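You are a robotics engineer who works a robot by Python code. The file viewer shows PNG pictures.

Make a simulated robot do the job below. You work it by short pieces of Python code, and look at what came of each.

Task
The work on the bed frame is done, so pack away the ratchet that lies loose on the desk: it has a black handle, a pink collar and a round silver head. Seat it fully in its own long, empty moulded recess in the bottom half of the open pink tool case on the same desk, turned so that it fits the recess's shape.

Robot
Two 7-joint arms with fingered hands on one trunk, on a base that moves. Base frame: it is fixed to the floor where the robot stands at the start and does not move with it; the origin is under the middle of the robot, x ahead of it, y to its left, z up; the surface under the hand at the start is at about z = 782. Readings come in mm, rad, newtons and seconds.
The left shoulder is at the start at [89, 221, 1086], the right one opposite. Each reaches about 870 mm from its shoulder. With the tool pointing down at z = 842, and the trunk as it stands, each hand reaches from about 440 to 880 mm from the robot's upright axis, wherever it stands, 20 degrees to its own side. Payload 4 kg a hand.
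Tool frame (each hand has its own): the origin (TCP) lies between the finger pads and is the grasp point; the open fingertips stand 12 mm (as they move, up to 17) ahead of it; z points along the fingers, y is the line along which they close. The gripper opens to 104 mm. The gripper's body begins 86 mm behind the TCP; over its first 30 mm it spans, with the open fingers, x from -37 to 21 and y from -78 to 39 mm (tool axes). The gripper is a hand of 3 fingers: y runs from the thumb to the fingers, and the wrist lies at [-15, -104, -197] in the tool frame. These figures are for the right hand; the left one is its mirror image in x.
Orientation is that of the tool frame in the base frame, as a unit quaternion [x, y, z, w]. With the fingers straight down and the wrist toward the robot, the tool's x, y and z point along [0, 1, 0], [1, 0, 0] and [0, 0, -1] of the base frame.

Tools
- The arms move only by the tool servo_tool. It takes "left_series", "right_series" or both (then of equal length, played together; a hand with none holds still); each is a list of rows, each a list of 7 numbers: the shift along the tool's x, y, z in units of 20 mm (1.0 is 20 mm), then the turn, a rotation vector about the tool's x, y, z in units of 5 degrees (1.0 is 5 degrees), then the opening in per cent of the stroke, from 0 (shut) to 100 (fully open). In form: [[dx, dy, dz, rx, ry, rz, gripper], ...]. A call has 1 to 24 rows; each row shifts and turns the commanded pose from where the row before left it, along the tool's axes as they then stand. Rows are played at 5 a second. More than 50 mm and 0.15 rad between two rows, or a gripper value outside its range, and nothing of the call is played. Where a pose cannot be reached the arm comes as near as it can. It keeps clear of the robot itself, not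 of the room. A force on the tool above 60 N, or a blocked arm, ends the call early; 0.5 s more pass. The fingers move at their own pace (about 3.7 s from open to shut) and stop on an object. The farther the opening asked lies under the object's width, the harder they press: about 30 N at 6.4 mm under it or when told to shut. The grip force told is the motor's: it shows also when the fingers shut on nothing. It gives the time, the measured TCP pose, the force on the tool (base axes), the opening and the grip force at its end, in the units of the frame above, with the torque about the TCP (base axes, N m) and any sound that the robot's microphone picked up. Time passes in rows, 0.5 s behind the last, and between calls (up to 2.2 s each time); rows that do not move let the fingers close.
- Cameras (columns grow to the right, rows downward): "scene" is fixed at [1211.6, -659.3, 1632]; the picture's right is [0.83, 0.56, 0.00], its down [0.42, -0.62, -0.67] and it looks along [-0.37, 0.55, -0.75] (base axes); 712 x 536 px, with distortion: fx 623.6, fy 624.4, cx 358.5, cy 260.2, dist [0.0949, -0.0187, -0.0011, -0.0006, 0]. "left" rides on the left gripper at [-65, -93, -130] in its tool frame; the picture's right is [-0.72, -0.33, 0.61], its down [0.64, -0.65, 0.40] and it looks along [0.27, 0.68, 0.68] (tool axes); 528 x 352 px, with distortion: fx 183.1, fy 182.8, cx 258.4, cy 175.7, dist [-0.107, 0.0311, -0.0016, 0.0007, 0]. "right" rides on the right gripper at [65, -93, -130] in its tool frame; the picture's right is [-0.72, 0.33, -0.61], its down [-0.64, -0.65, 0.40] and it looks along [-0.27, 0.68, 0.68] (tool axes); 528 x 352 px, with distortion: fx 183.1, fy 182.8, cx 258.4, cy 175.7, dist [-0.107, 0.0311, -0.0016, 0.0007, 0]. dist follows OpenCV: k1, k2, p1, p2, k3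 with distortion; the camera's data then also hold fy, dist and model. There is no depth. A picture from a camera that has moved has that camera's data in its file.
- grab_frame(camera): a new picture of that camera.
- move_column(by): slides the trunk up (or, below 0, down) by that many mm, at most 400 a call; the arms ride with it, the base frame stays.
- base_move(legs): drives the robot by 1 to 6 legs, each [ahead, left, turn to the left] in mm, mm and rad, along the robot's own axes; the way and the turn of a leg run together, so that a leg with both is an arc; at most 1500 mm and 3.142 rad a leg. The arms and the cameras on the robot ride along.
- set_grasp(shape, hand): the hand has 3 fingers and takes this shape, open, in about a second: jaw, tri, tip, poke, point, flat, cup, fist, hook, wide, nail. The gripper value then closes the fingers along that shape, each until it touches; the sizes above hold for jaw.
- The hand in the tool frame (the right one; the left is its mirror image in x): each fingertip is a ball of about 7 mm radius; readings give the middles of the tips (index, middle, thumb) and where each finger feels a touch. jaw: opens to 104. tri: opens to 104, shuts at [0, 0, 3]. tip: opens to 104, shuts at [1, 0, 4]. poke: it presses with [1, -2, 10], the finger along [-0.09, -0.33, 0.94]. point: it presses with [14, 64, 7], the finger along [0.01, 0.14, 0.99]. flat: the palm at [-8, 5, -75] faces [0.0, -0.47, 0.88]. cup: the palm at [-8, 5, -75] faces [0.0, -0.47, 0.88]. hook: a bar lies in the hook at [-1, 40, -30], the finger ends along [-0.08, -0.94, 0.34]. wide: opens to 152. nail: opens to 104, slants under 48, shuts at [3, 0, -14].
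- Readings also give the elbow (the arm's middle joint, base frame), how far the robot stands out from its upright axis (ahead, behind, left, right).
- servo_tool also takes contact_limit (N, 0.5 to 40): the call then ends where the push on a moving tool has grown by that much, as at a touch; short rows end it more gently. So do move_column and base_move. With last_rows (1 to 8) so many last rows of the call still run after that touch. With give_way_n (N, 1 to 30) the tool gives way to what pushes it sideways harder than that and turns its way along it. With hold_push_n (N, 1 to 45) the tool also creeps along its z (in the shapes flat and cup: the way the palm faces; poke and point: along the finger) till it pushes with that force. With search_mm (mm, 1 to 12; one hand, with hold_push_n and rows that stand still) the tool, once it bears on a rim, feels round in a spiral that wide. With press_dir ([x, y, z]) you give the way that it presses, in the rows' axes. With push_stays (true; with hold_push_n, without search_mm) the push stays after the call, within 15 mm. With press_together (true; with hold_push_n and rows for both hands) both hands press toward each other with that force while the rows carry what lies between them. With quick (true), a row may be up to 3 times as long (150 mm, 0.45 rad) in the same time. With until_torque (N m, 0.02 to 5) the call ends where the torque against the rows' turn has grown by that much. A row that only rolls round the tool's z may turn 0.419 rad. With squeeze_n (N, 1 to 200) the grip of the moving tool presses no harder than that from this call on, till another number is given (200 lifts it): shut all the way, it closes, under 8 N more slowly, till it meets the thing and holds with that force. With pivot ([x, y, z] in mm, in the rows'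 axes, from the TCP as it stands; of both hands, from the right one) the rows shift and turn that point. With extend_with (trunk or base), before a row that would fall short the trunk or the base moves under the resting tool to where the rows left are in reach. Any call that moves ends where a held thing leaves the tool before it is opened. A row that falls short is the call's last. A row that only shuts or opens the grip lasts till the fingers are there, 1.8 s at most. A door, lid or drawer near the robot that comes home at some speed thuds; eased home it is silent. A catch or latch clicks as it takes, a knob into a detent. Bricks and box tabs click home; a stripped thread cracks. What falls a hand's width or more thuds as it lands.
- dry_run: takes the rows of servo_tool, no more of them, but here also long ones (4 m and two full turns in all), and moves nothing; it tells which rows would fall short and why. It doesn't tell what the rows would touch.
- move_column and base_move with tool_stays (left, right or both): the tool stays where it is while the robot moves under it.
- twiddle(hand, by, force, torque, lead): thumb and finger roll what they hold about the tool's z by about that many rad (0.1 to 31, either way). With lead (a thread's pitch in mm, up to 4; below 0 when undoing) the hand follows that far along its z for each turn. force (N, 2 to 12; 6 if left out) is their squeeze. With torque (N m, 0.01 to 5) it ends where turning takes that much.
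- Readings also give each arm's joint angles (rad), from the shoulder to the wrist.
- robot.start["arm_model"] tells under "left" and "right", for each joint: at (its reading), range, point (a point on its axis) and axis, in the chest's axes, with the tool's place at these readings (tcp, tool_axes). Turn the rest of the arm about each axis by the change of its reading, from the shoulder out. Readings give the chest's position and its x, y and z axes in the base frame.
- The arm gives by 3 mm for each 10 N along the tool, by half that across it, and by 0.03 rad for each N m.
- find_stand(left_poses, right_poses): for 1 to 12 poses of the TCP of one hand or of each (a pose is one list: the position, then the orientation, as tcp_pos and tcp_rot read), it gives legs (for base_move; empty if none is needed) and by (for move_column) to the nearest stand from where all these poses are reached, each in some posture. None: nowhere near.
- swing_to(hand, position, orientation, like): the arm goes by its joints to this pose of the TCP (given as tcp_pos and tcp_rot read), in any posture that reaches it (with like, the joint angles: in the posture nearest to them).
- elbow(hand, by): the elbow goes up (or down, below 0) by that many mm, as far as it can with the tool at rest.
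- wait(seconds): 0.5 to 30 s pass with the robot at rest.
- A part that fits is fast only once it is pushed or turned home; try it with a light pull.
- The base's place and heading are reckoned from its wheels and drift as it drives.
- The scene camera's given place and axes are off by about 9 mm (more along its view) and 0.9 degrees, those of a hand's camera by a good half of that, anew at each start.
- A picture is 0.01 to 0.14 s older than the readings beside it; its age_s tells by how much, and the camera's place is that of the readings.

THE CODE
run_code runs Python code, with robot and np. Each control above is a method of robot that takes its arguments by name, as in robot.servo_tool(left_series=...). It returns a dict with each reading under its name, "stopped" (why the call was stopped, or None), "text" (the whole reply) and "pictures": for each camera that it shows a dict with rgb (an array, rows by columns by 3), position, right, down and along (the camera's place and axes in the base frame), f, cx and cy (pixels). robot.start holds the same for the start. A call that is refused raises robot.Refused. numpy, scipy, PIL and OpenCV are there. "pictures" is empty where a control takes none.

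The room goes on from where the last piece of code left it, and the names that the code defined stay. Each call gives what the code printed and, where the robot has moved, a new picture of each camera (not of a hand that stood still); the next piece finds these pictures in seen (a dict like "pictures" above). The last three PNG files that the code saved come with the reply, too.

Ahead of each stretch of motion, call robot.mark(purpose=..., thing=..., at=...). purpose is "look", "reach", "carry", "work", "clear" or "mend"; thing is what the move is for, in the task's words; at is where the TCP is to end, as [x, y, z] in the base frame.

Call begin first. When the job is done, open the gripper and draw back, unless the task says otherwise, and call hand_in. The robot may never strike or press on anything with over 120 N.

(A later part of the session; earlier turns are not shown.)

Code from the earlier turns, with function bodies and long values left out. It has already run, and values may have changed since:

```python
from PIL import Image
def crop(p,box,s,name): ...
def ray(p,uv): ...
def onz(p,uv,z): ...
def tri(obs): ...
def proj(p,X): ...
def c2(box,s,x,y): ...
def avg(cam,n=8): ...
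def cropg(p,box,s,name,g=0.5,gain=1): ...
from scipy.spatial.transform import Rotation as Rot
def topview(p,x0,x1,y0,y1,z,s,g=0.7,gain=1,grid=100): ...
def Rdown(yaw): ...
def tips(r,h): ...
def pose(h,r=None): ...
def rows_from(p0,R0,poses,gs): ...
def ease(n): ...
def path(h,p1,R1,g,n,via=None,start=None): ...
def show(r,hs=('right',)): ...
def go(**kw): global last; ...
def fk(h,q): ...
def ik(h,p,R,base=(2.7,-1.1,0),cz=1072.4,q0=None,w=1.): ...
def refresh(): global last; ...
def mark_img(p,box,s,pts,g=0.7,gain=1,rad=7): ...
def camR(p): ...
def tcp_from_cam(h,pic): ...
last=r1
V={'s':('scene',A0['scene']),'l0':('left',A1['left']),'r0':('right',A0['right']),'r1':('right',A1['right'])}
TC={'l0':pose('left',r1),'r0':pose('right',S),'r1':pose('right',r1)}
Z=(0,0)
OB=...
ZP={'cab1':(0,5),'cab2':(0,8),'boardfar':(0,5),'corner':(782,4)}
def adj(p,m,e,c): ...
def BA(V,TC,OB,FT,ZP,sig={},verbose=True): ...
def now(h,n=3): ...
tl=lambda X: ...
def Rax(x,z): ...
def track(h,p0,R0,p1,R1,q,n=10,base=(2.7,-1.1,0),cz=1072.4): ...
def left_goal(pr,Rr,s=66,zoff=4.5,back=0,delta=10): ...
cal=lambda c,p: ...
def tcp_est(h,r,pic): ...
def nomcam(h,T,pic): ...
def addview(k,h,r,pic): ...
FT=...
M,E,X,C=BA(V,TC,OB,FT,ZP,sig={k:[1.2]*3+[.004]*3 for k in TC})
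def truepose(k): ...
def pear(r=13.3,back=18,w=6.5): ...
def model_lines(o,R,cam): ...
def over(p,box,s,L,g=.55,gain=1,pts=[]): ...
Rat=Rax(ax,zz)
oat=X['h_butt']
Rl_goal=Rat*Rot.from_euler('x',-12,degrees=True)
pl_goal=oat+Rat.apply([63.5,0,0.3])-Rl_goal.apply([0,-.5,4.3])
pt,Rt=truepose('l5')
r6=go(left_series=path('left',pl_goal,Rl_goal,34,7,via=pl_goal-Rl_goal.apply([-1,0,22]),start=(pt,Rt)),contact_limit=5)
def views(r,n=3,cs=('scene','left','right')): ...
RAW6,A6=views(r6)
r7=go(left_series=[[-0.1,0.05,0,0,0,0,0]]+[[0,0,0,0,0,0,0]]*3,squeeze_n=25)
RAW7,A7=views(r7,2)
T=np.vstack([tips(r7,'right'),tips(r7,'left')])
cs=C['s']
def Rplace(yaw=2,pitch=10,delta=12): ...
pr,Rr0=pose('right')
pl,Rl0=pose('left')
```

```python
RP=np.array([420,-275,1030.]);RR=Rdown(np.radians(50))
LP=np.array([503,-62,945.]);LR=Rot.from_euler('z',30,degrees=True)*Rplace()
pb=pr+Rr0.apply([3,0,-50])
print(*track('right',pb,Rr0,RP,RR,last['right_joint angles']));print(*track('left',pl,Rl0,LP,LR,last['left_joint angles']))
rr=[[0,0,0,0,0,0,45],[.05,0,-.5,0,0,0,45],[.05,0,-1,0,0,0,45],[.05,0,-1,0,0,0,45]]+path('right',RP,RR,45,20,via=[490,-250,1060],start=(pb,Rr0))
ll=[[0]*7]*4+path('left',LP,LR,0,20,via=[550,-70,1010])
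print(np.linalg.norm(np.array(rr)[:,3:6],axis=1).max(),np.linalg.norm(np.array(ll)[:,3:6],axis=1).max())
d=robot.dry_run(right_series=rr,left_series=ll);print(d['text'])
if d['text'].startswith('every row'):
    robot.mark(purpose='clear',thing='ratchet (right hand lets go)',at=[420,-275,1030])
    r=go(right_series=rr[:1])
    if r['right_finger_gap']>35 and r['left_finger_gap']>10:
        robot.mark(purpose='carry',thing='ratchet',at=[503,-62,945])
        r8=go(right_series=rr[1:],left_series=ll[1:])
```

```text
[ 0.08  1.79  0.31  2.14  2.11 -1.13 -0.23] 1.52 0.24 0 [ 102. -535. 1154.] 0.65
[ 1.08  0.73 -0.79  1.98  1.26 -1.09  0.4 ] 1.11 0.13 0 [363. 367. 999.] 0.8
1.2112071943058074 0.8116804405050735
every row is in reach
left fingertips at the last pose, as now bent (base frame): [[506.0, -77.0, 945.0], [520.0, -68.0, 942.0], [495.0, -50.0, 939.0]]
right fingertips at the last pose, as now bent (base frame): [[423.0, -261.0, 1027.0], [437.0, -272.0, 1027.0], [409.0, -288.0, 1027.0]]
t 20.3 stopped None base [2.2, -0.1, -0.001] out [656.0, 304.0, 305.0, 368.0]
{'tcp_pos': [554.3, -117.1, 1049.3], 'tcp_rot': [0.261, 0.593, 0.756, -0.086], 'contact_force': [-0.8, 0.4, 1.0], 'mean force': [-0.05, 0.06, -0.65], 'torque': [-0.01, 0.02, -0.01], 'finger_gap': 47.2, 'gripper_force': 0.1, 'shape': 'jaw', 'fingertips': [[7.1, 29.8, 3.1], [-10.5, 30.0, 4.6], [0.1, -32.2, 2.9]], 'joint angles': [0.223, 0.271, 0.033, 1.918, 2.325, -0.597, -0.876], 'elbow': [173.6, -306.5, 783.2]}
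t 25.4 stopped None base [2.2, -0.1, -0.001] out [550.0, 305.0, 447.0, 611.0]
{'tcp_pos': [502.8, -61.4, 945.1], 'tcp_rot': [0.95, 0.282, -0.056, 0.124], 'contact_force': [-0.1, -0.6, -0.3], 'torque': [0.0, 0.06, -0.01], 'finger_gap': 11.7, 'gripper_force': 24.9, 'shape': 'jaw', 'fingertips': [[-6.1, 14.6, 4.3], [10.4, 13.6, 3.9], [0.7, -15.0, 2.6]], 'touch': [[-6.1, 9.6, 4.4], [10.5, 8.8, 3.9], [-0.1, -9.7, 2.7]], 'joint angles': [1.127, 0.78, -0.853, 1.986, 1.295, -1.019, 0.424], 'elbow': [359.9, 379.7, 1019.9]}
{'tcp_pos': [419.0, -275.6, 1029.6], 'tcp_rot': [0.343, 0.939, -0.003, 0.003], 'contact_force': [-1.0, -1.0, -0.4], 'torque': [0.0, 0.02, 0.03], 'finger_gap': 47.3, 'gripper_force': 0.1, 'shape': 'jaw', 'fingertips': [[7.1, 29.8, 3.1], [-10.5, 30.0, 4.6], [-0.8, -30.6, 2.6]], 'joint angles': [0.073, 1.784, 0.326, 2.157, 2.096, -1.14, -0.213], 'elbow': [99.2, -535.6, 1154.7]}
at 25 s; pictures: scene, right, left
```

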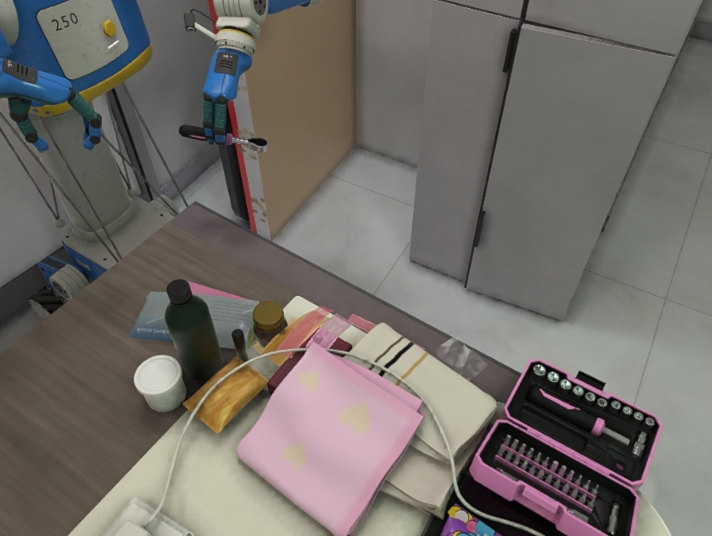

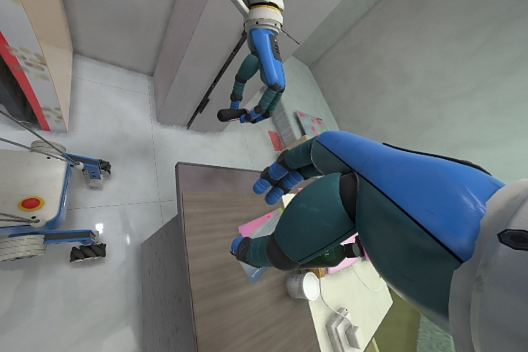

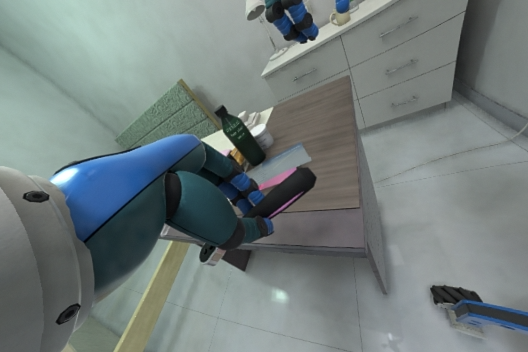

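```python
RAW8,A8=views(r8,3)
robot.mark(purpose='carry',thing='ratchet',at=[1205,-135,945])
last=r9=robot.base_move(legs=[[130,105,0],[368,5,0],[277,137,-0.524]],contact_limit=10)
show(r9,('left','right')); print(r9['chest position'],r9['chest axes'])
RAW9,A9=views(r9,6)
cropg(A9['left'],(150,130,400,352),5,'a.png',0.55)
```

```text
t 43.0 stopped None base [780.4, 162.3, -0.518] out [550.0, 341.0, 446.0, 611.0]
{'tcp_pos': [1186.8, -138.3, 945.5], 'tcp_rot': [0.99, 0.033, -0.087, 0.105], 'contact_force': [0.2, 0.7, -0.4], 'torque': [0.04, 0.04, 0.02], 'finger_gap': 11.7, 'gripper_force': 24.7, 'shape': 'jaw', 'fingertips': [[-6.1, 14.6, 4.3], [10.4, 13.6, 3.9], [0.7, -15.0, 2.6]], 'touch': [[-6.1, 10.5, 3.6], [11.2, 9.6, 4.0], [-0.7, -10.3, 3.2]], 'joint angles': [1.129, 0.778, -0.853, 1.984, 1.297, -1.019, 0.426], 'elbow': [1277.9, 310.6, 1019.3]}
{'tcp_pos': [1009.1, -283.3, 1029.0], 'tcp_rot': [0.57, 0.821, -0.002, 0.002], 'contact_force': [0.0, 0.1, -0.1], 'torque': [0.0, 0.02, 0.02], 'finger_gap': 47.3, 'gripper_force': 0.1, 'shape': 'jaw', 'fingertips': [[7.1, 29.8, 3.1], [-10.5, 30.0, 4.6], [-0.8, -30.6, 2.6]], 'joint angles': [0.072, 1.78, 0.332, 2.155, 2.094, -1.143, -0.213], 'elbow': [604.4, -353.4, 1153.7]}
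[780.2, 160.1, 1073.9] [[0.8712, -0.4909, -0.0026], [0.4909, 0.8712, 0.0012], [0.0017, -0.0023, 1.0]]
at 43 s; pictures: scene, right, left, a.png
```

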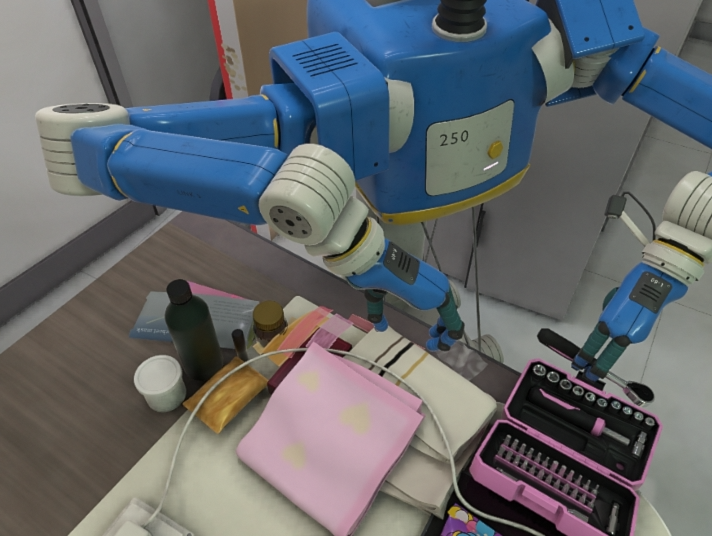

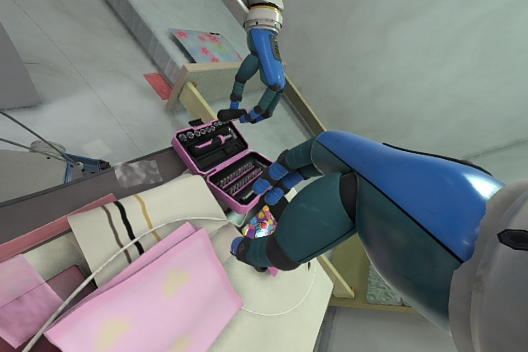

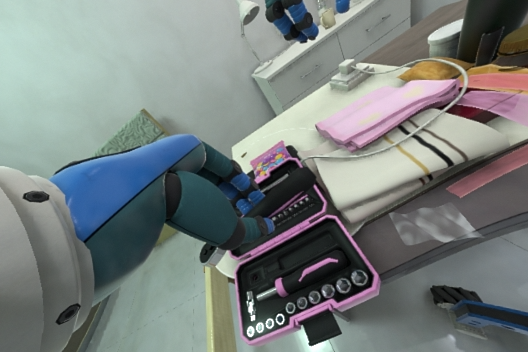

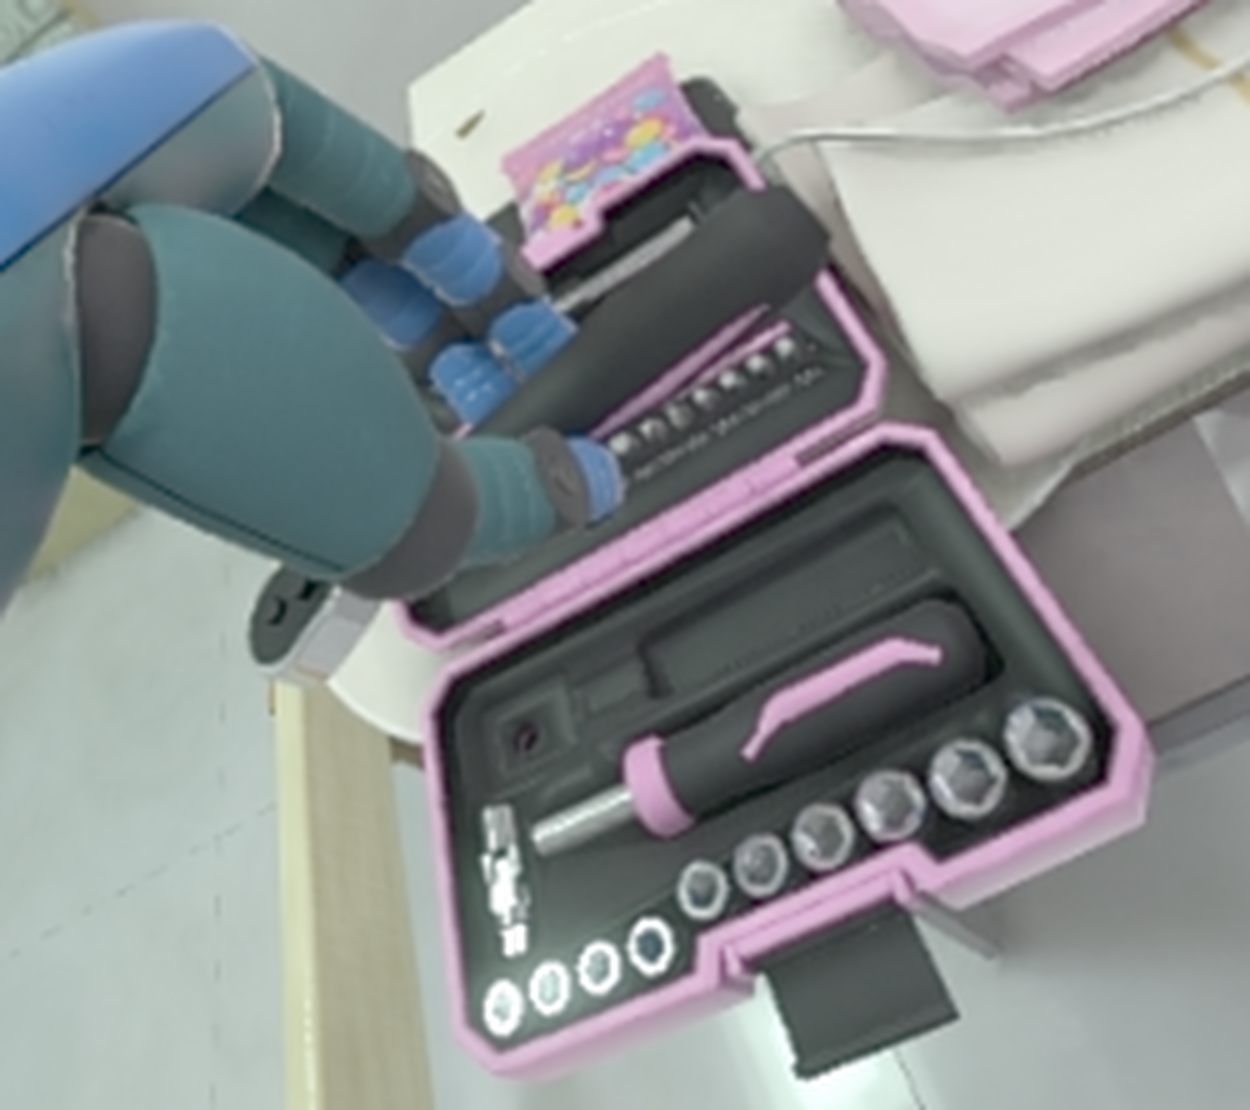

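```python
cropg(A9['left'],(225,205,390,352),8,'a.png',0.55,1.15)
cropg(A9['right'],(162,95,282,205),10,'b.png',0.55,1.15)
cropg(A9['scene'],(495,320,670,500),7,'c.png',0.55,1.15)
```

```text
at 43 s; pictures: a.png, b.png, c.png
```

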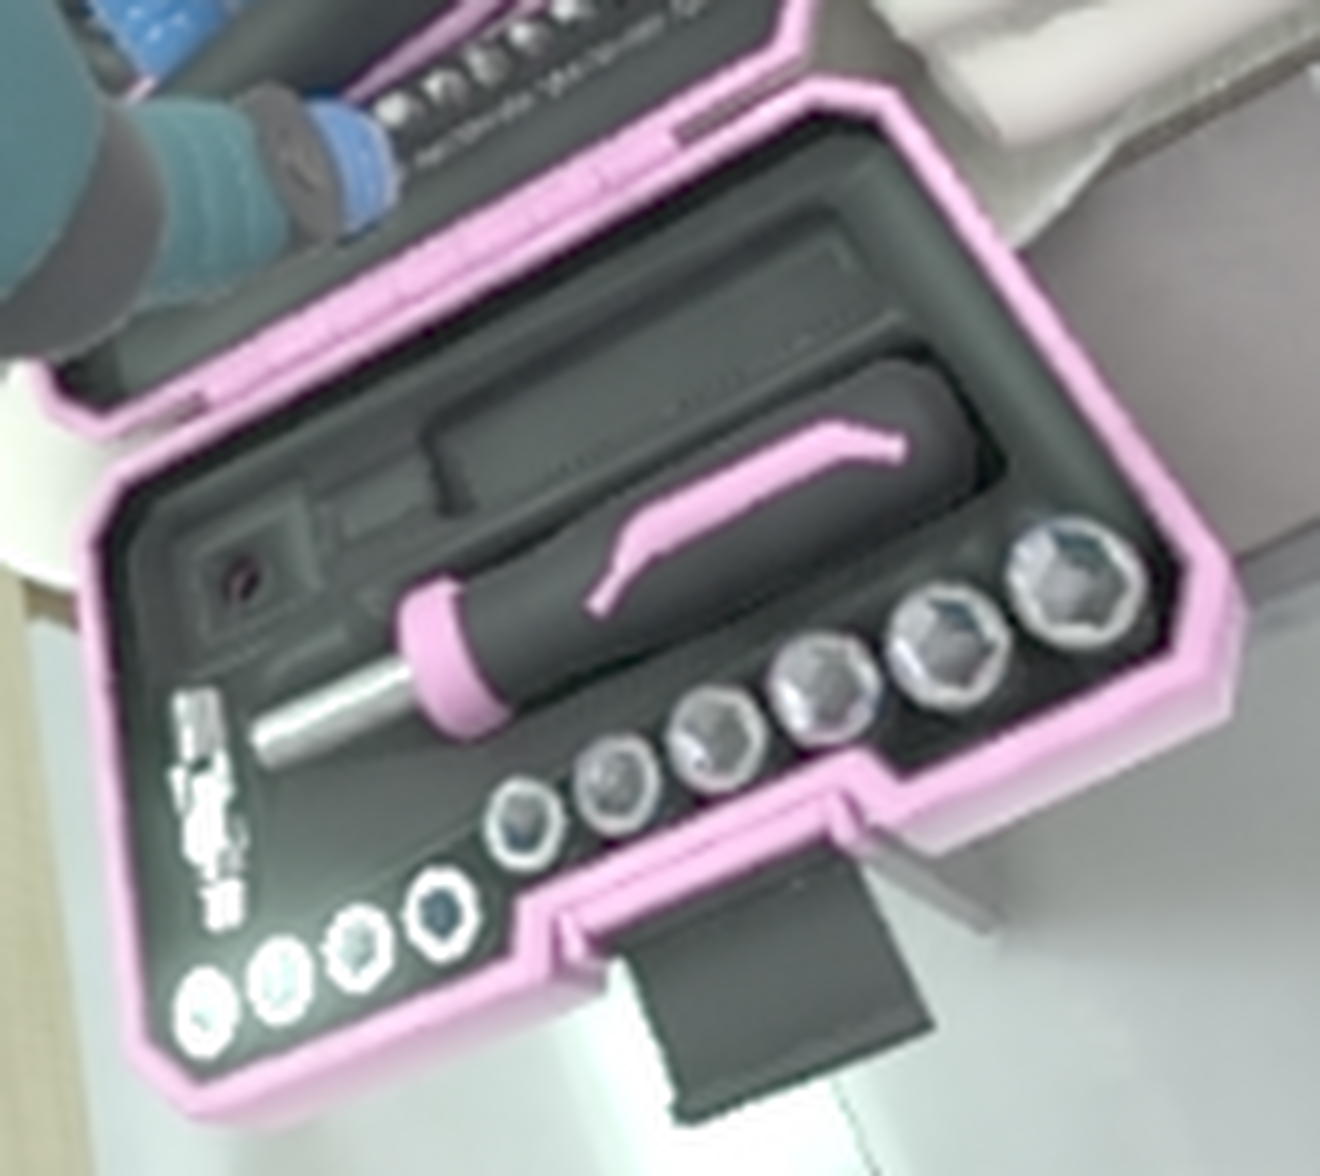

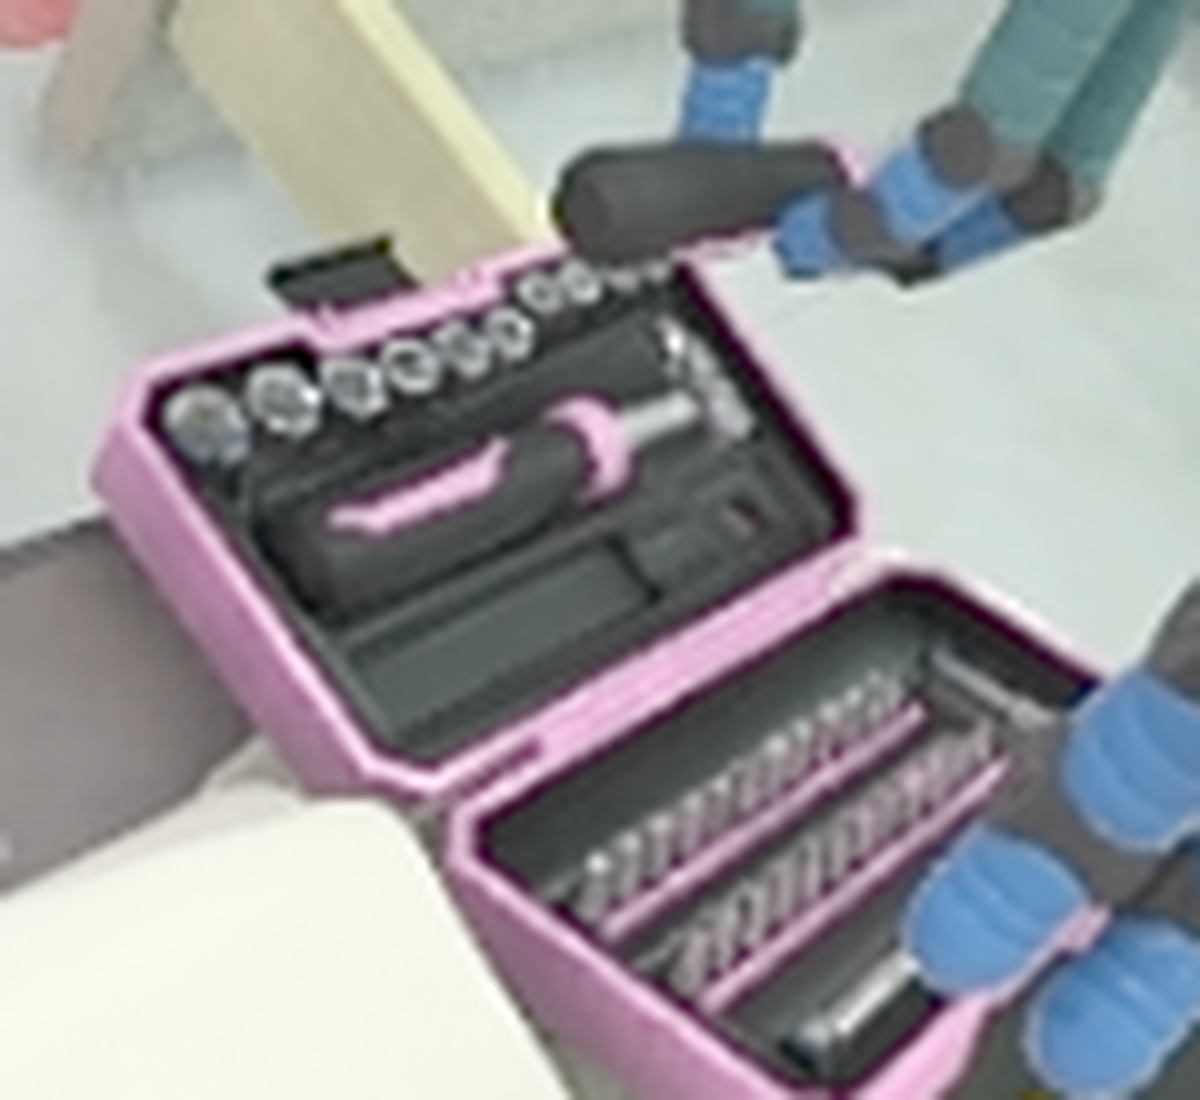

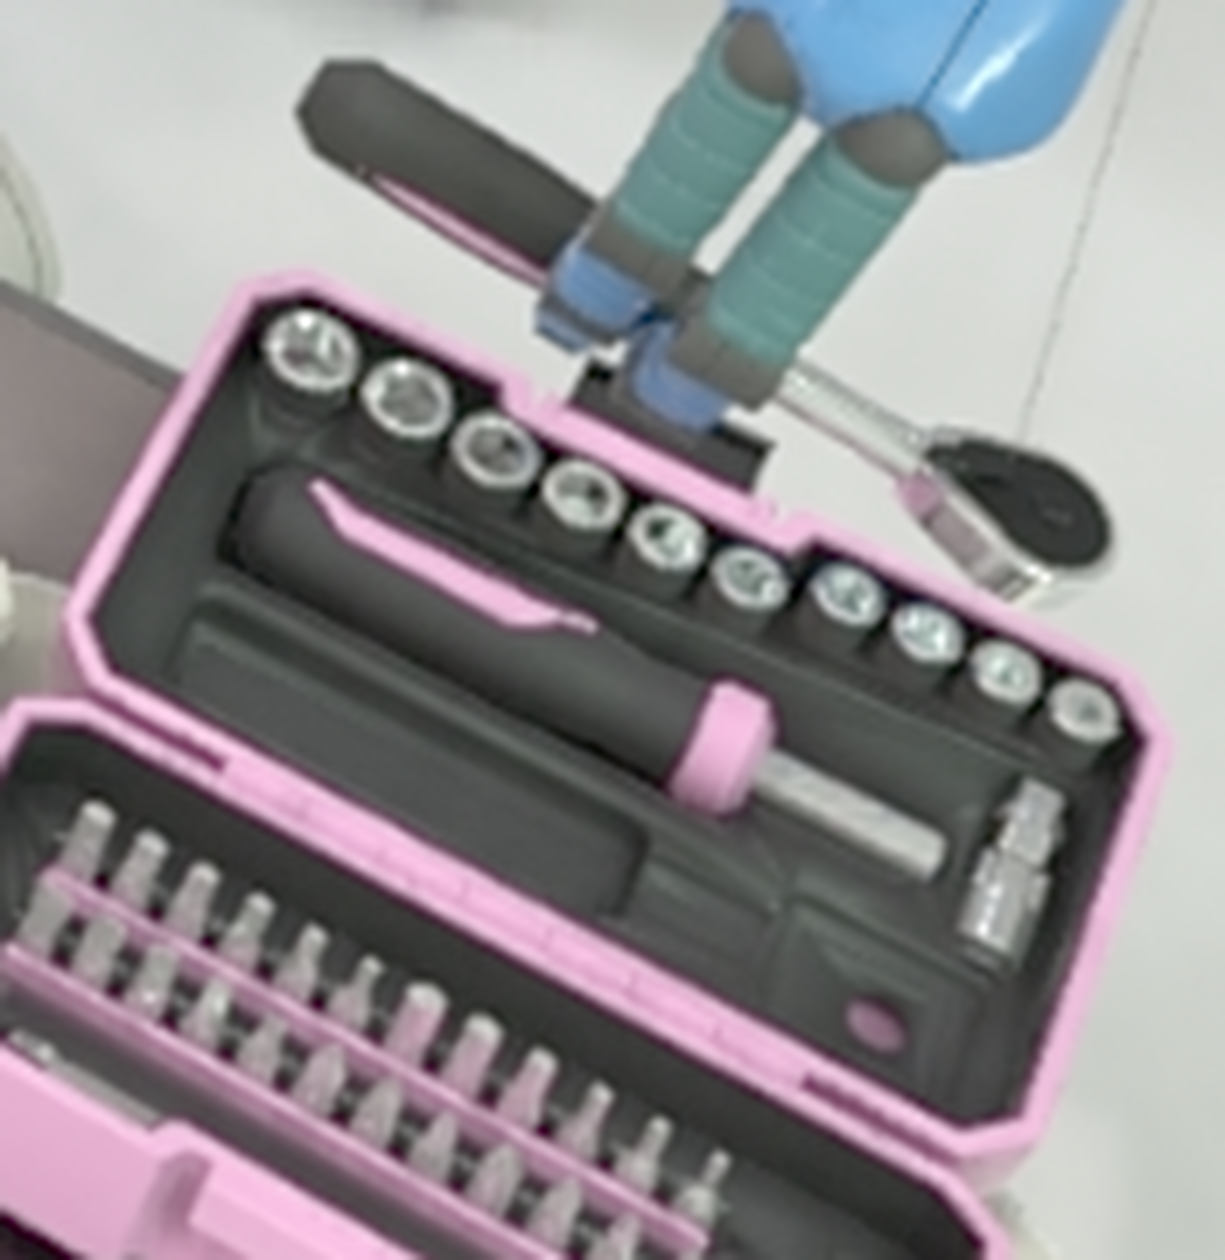

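```python
addview('l9','left',r9,RAW9['left']);addview('r9','right',r9,RAW9['right']);V['s9']=('scene',RAW9['scene'])
F9={'s1':((1076,580),(205,420),(312,349)),'s2':((947,644),(283,398),(408,397)),'s3':((825,687),(352,383),(496,450)),'s4':((716,738),(410,364),(583,494)),'s5':((616,783),(463,346),(667,537)),'s6':((524,823),(507,332),(750,577)),'s7':((442,913),(543,292),(848,594)),'s8':((357,947),(583,280),(927,633)),'s9':((279,980),None,(1005,672)),'s10':((204,1011),None,(1083,709)),
'in1':((902,445),(332,518),(315,484)),'in2':((595,608),(502,440),(595,627)),
'A':((812,108),(420,770),(113,680)),'B':((877,118),(368,745),(95,625)),'C':((1188,570),(143,420),(255,303)),'D':((1168,652),(158,388),(303,288)),'E':((203,1085),None,(1112,682)),'F':((150,1040),None,(1145,740)),'G':((97,545),(858,497),(1020,1115)),'H':((125,488),(848,535),(962,1128)),
'hs1':((675,135),(540,745),(225,765)),'hs2':((205,400),None,(805,1078)),'la1':((935,1025),(268,272),(590,362)),'la2':((680,1125),(388,238),(775,445)),'hole':((240,580),(743,513),(880,1018))}
for n,(l,r,s) in F9.items():
    OB[n]={'l9':c2((225,205),8,*l),'s9':c2((495,320),7,*s)}
    if r: OB[n]['r9']=c2((162,95),10,*r)
OB['9butt']={'l9':c2((150,130),5,803,212),'r9':c2((162,95),10,582,203),'s9':c2((495,320),7,315,88)}
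OB['9button']={'l9':c2((150,130),5,272,605),'s9':c2((495,320),7,1060,510)}
for n in('c1','c2','c3','c4'): OB.pop(n,None)
FT=FT[:21]+[('l9',r9['left_fingertips'][0],'r9',c2((162,95),10,812,228))]
SIG={k:[1.2]*3+[.004]*3 for k in TC}; SIG['l9']=SIG['r9']=[12,12,1.2,.004,.004,.02]
M,E,X,C=BA(V,TC,OB,FT,ZP,sig=SIG)
p,R=truepose('l9'); print(p,{n:R.inv().apply(X[n]-p).round(1) for n in('9butt','9button')})
```

```text
[('corner', 's', [-0.6, -0.9]), ('collar', 's', [1.1, -0.0]), ('tipl9', 'r9', [-1.1, -0.1])]
scene [-4.1  4.5  9.1] [-0.29 -0.16 -0.05]
left [ 2.9 -0.4 -0.1] [0.27 0.39 0.04]
right [ 0.6 -2.   5.4] [-0.4  -0.11  0.1 ]
l0 [ 0.4 -0.3 -0. ] [-0.13 -0.06 -0.02]
r0 [ 0.3 -0.8  0.1] [ 0.11 -0.06  0.05]
r1 [-0.5  1.7  0.5] [-0.18  0.   -0.05]
l5 [-0.1 -0.1 -0.8] [ 0.09 -0.07  0.09]
r5 [-0.2 -0.2  0.5] [ 0.02  0.06 -0.  ]
l9 [11.9  0.8  0.3] [ 0.02  0.11 -0.66]
r9 [ 8.9 -2.2 -0.2] [-0.12 -0.02 -0.47]
corner [435.7 -93.1 780.2]
face [ 621.2 -122.7  795. ]
butt [ 484.7 -129.2  791. ]
collar [ 569.5 -125.1  790.1]
cab1 [550.1 628.   -0.7]
cab2 [1081.2  678.     1.7]
boardfar [4.8100e+01 1.0333e+03 1.0000e-01]
door [763.5 638.6 918.9]
bottle [ 713.5 -359.3  972.4]
jar [ 771.8 -263.3  855. ]
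lid [1140.3 -298.9  867.4]
h_butt [ 530.2 -109.6 1065.8]
h_drivetip [ 634.6 -145.1  986.4]
h_drivebase [ 638.3 -138.3  988.8]
h_button [ 644.9 -125.8  993. ]
h_collar [ 597.2 -122.9 1020.4]
s1 [1149.4  -95.8  810.2]
s2 [1170.6  -95.3  810. ]
s3 [1190.2  -96.8  809.8]
s4 [1208.8  -96.3  809.7]
s5 [1226.5  -96.   809.6]
s6 [1243.1  -95.6  809.7]
s7 [1260.5  -88.   809.9]
s8 [1276.1  -87.7  810.1]
s9 [1291.3  -87.3  809.7]
s10 [1306.1  -86.8  810. ]
in1 [1162.9 -125.3  809.1]
in2 [1221.5 -122.7  807.7]
A [1147.  -189.3  808.7]
B [1138.4 -180.1  809.3]
C [1135.1  -91.2  809.5]
D [1143.  -83.  810.]
E [1308.9  -77.3  809. ]
F [1317.9  -85.8  808.9]
G [1320.7 -174.6  808.7]
H [1312.4 -183.4  808.4]
hs1 [1173.1 -196.3  813.4]
hs2 [1286.3 -192.2  812.2]
la1 [1197.7  -56.   796.5]
la2 [1236.9  -55.   798.2]
hole [1295.6 -161.8  793.4]
9butt [1138.4 -142.2  952.3]
9button [1275.9 -139.4  933.5]
[1198.69096941 -137.85914142  945.54526913] {'9butt': array([-60.6,   1.3,   4.6]), '9button': array([78. ,  4.5, -1.2])}
at 43 s; pictures: none, as the robot has not moved
```

```python
RC=Rot.from_euler('z',2,degrees=True); OC=np.array([1295.6,-161.8,0])
def incase(p):
    q=dict(p); q['position']=RC.inv().apply(p['position']-OC)
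    for k in('right','down','along'): q[k]=RC.inv().apply(p[k])
    return q
for k in ('l9','s9','r9'): print(k,incase(C[k])['position'].round())
for n in 'ABGH': print(n,RC.inv().apply(X[n]-OC).round(1))
for z,n in((799,'a'),(793.5,'b'),(788,'c')):
    Image.fromarray(np.vstack([topview(incase(C[k]),-160,30,-28,28,z,7,0.9,g,10) for k,g in (('l9',4.5),('s9',5.5),('r9',4.5))])).save(n+'.png')
```

```text
l9 [-143.  145. 1062.]
s9 [-106. -494. 1622.]
r9 [-385.  -78. 1157.]
A [-149.5  -22.3  808.7]
B [-157.7  -12.8  809.3]
G [ 24.6 -13.7 808.7]
H [ 16.  -22.2 808.4]
at 43 s; pictures: a.png, b.png, c.png
```

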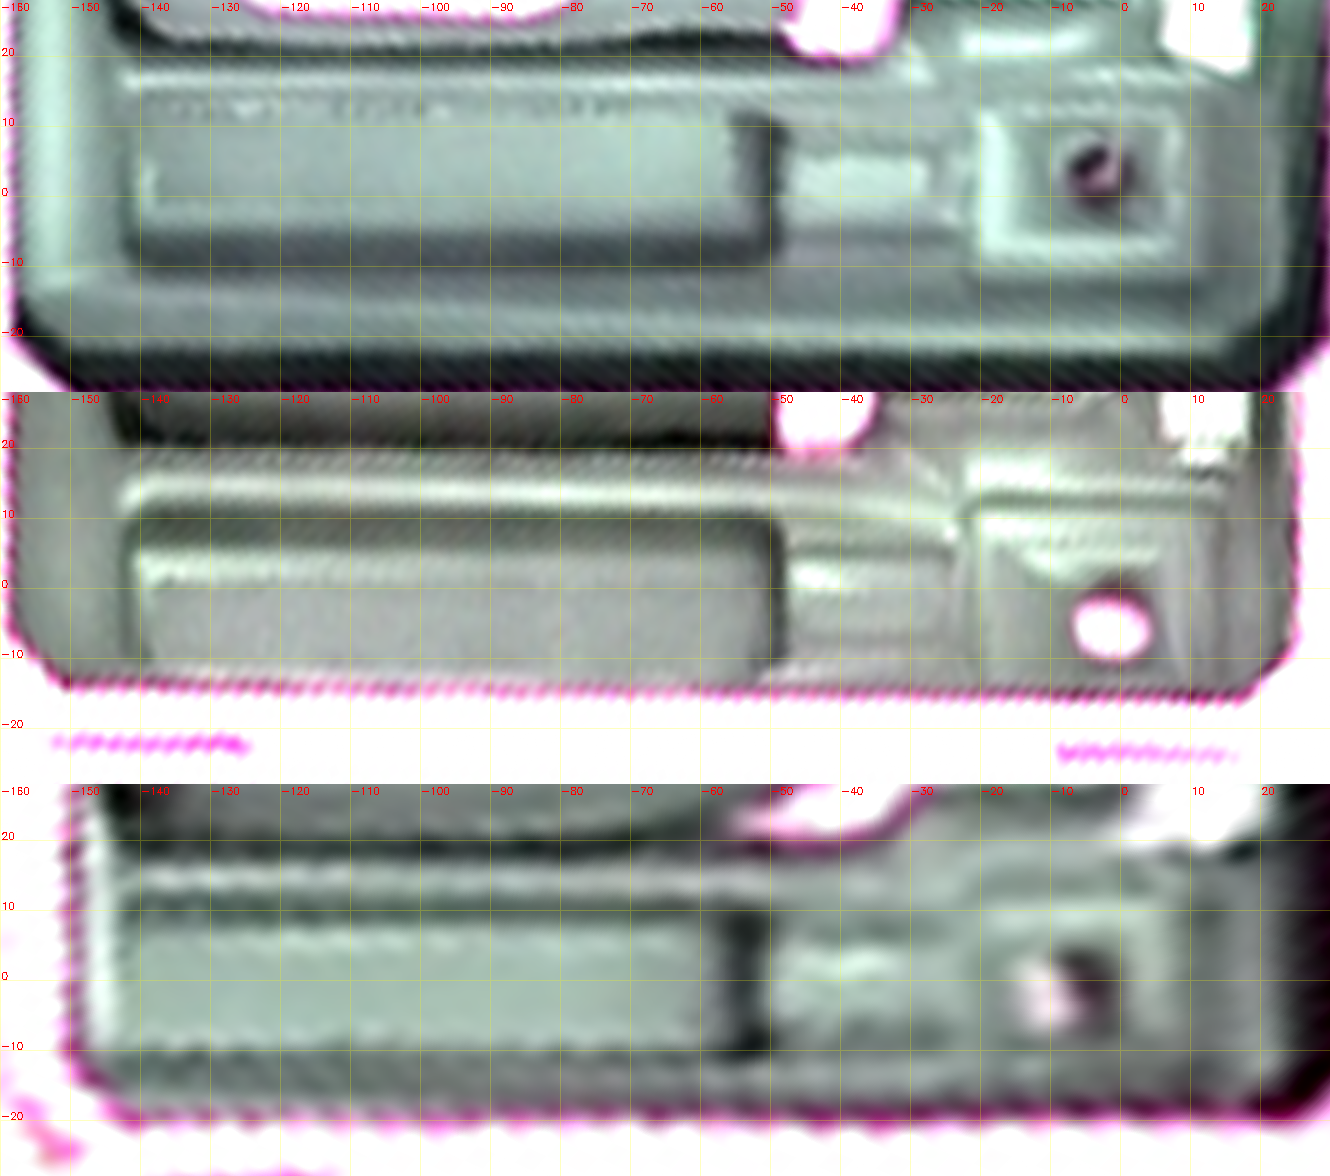

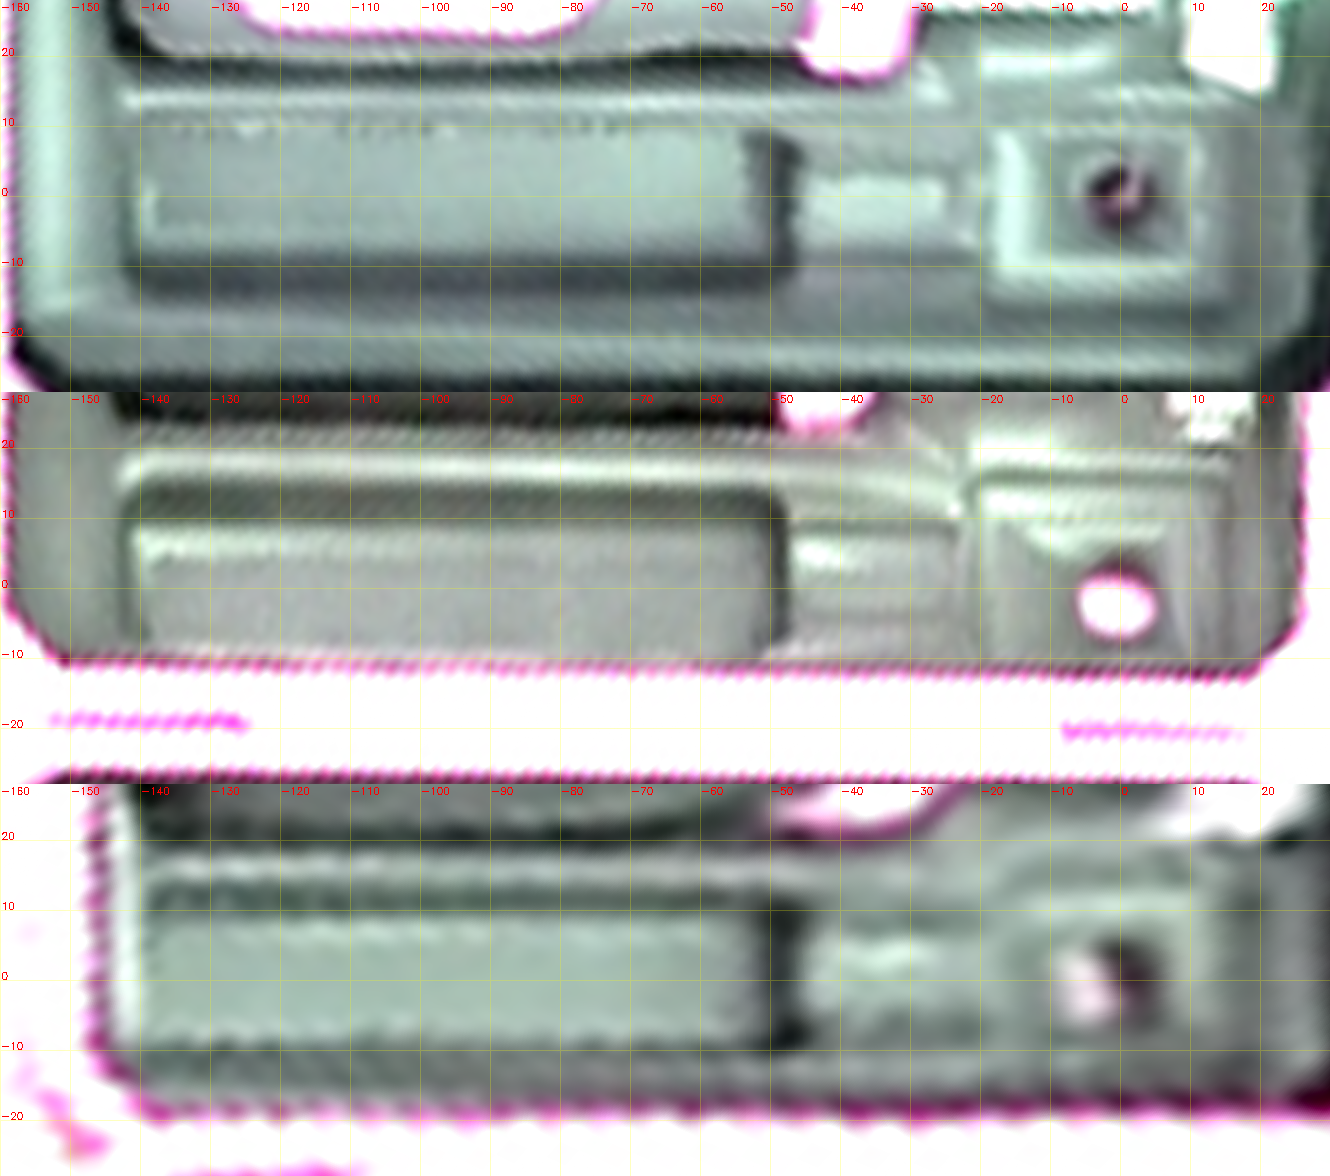

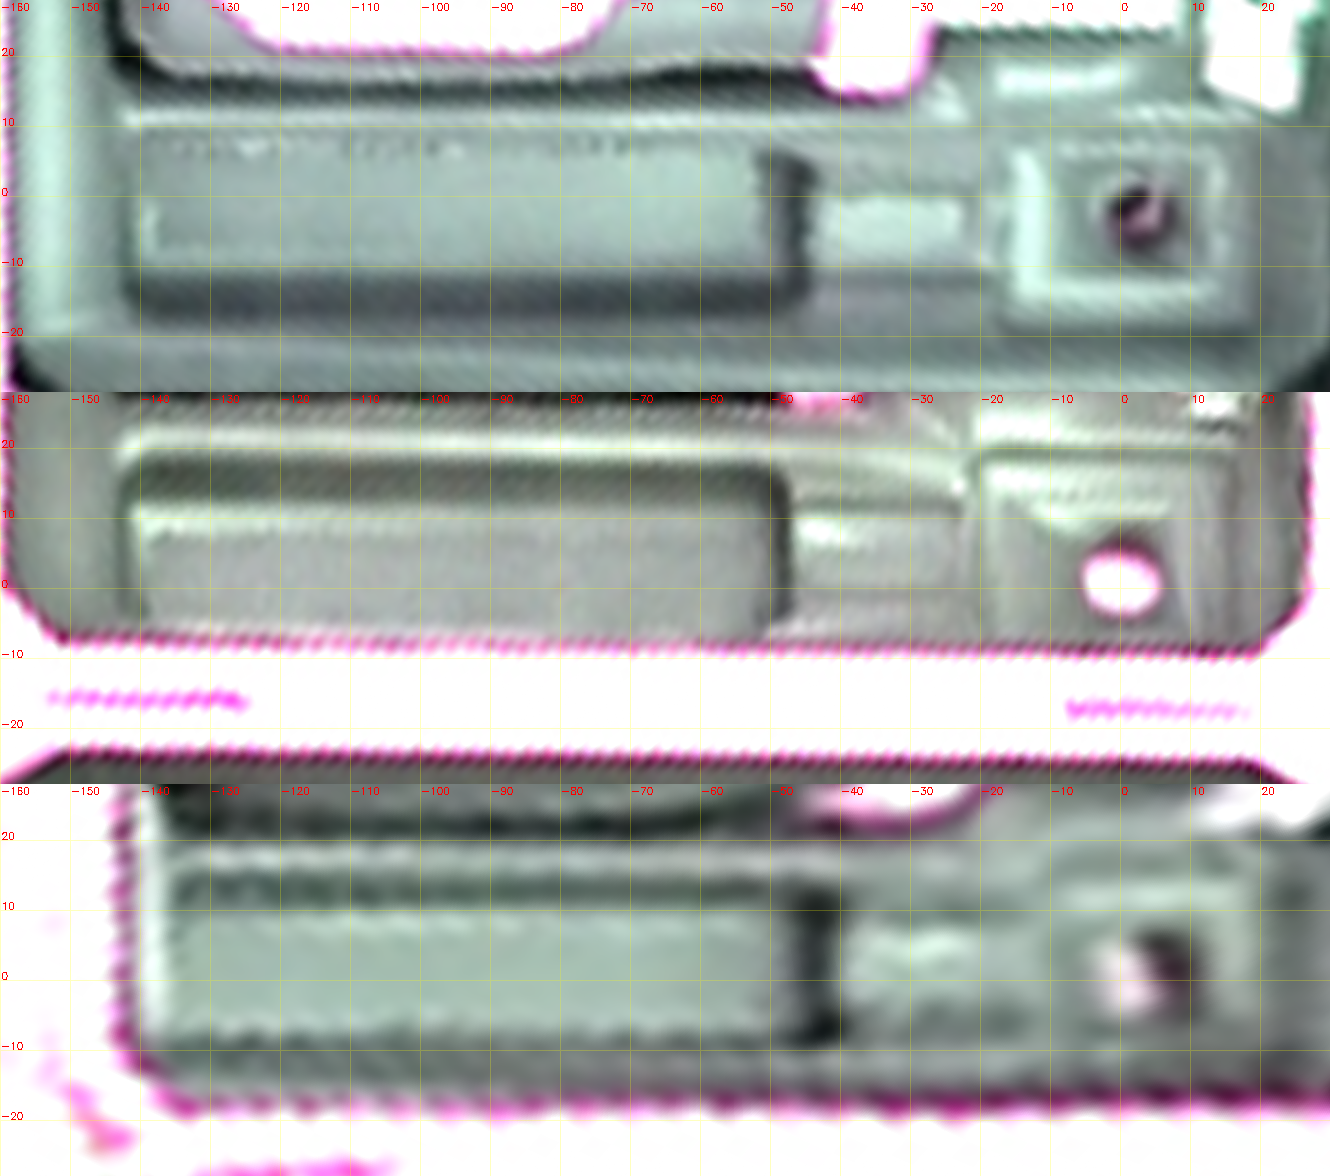

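```python
PROF=[(0,5.8),(8.5,9.9),(40,10),(79,8.7),(79.1,10.4),(87,10.4),(89.5,7),(89.6,4),(120,4)]; DR=137.5
def pear(r=12.6,back=18,w=6.5):
    t=np.radians(np.linspace(-112,112,20)); q=np.c_[DR+r*np.cos(t),r*np.sin(t)]; return np.vstack([[DR-back,-w],q,[DR-back,w],[DR-back,-w]])
def ratpose(butt,button,roll):
    R=Rax(button-butt,[0,0,-1])
    for i in range(4):
        hc=button+R.apply([0,0,8]); R=Rax(hc-butt,[0,0,-1])*Rot.from_euler('x',roll,degrees=True)
    return hc-R.apply([DR,0,0]),R
def inframe(p,o,R):
    q=dict(p); q['position']=R.inv().apply(p['position']-o)
    for k in('right','down','along'): q[k]=R.inv().apply(p[k])
    return q
UP=Rot.from_euler('x',180,degrees=True)
rowsI=[]
for roll in(-8,0,8):
    o,R=ratpose(X['9butt'],X['9button'],roll); hc=o+R.apply([DR,0,0])
    rowsI.append(np.vstack([topview(inframe(C[k],hc,R*UP),-25,20,-20,20,6.3,10,0.5,1,5) for k in('l9','s9')]))
Image.fromarray(np.hstack(rowsI)).save('a.png')
o,R=ratpose(X['9butt'],X['9button'],0)
for k,box,s,n in [('s9',(530,320,665,415),10,'b'),('l9',(190,160,325,275),9,'c')]:
    Image.fromarray(over(C[k],box,s,model_lines(o,R,C[k]['position']))).save(n+'.png')
```

```text
at 43 s; pictures: a.png, b.png, c.png
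```

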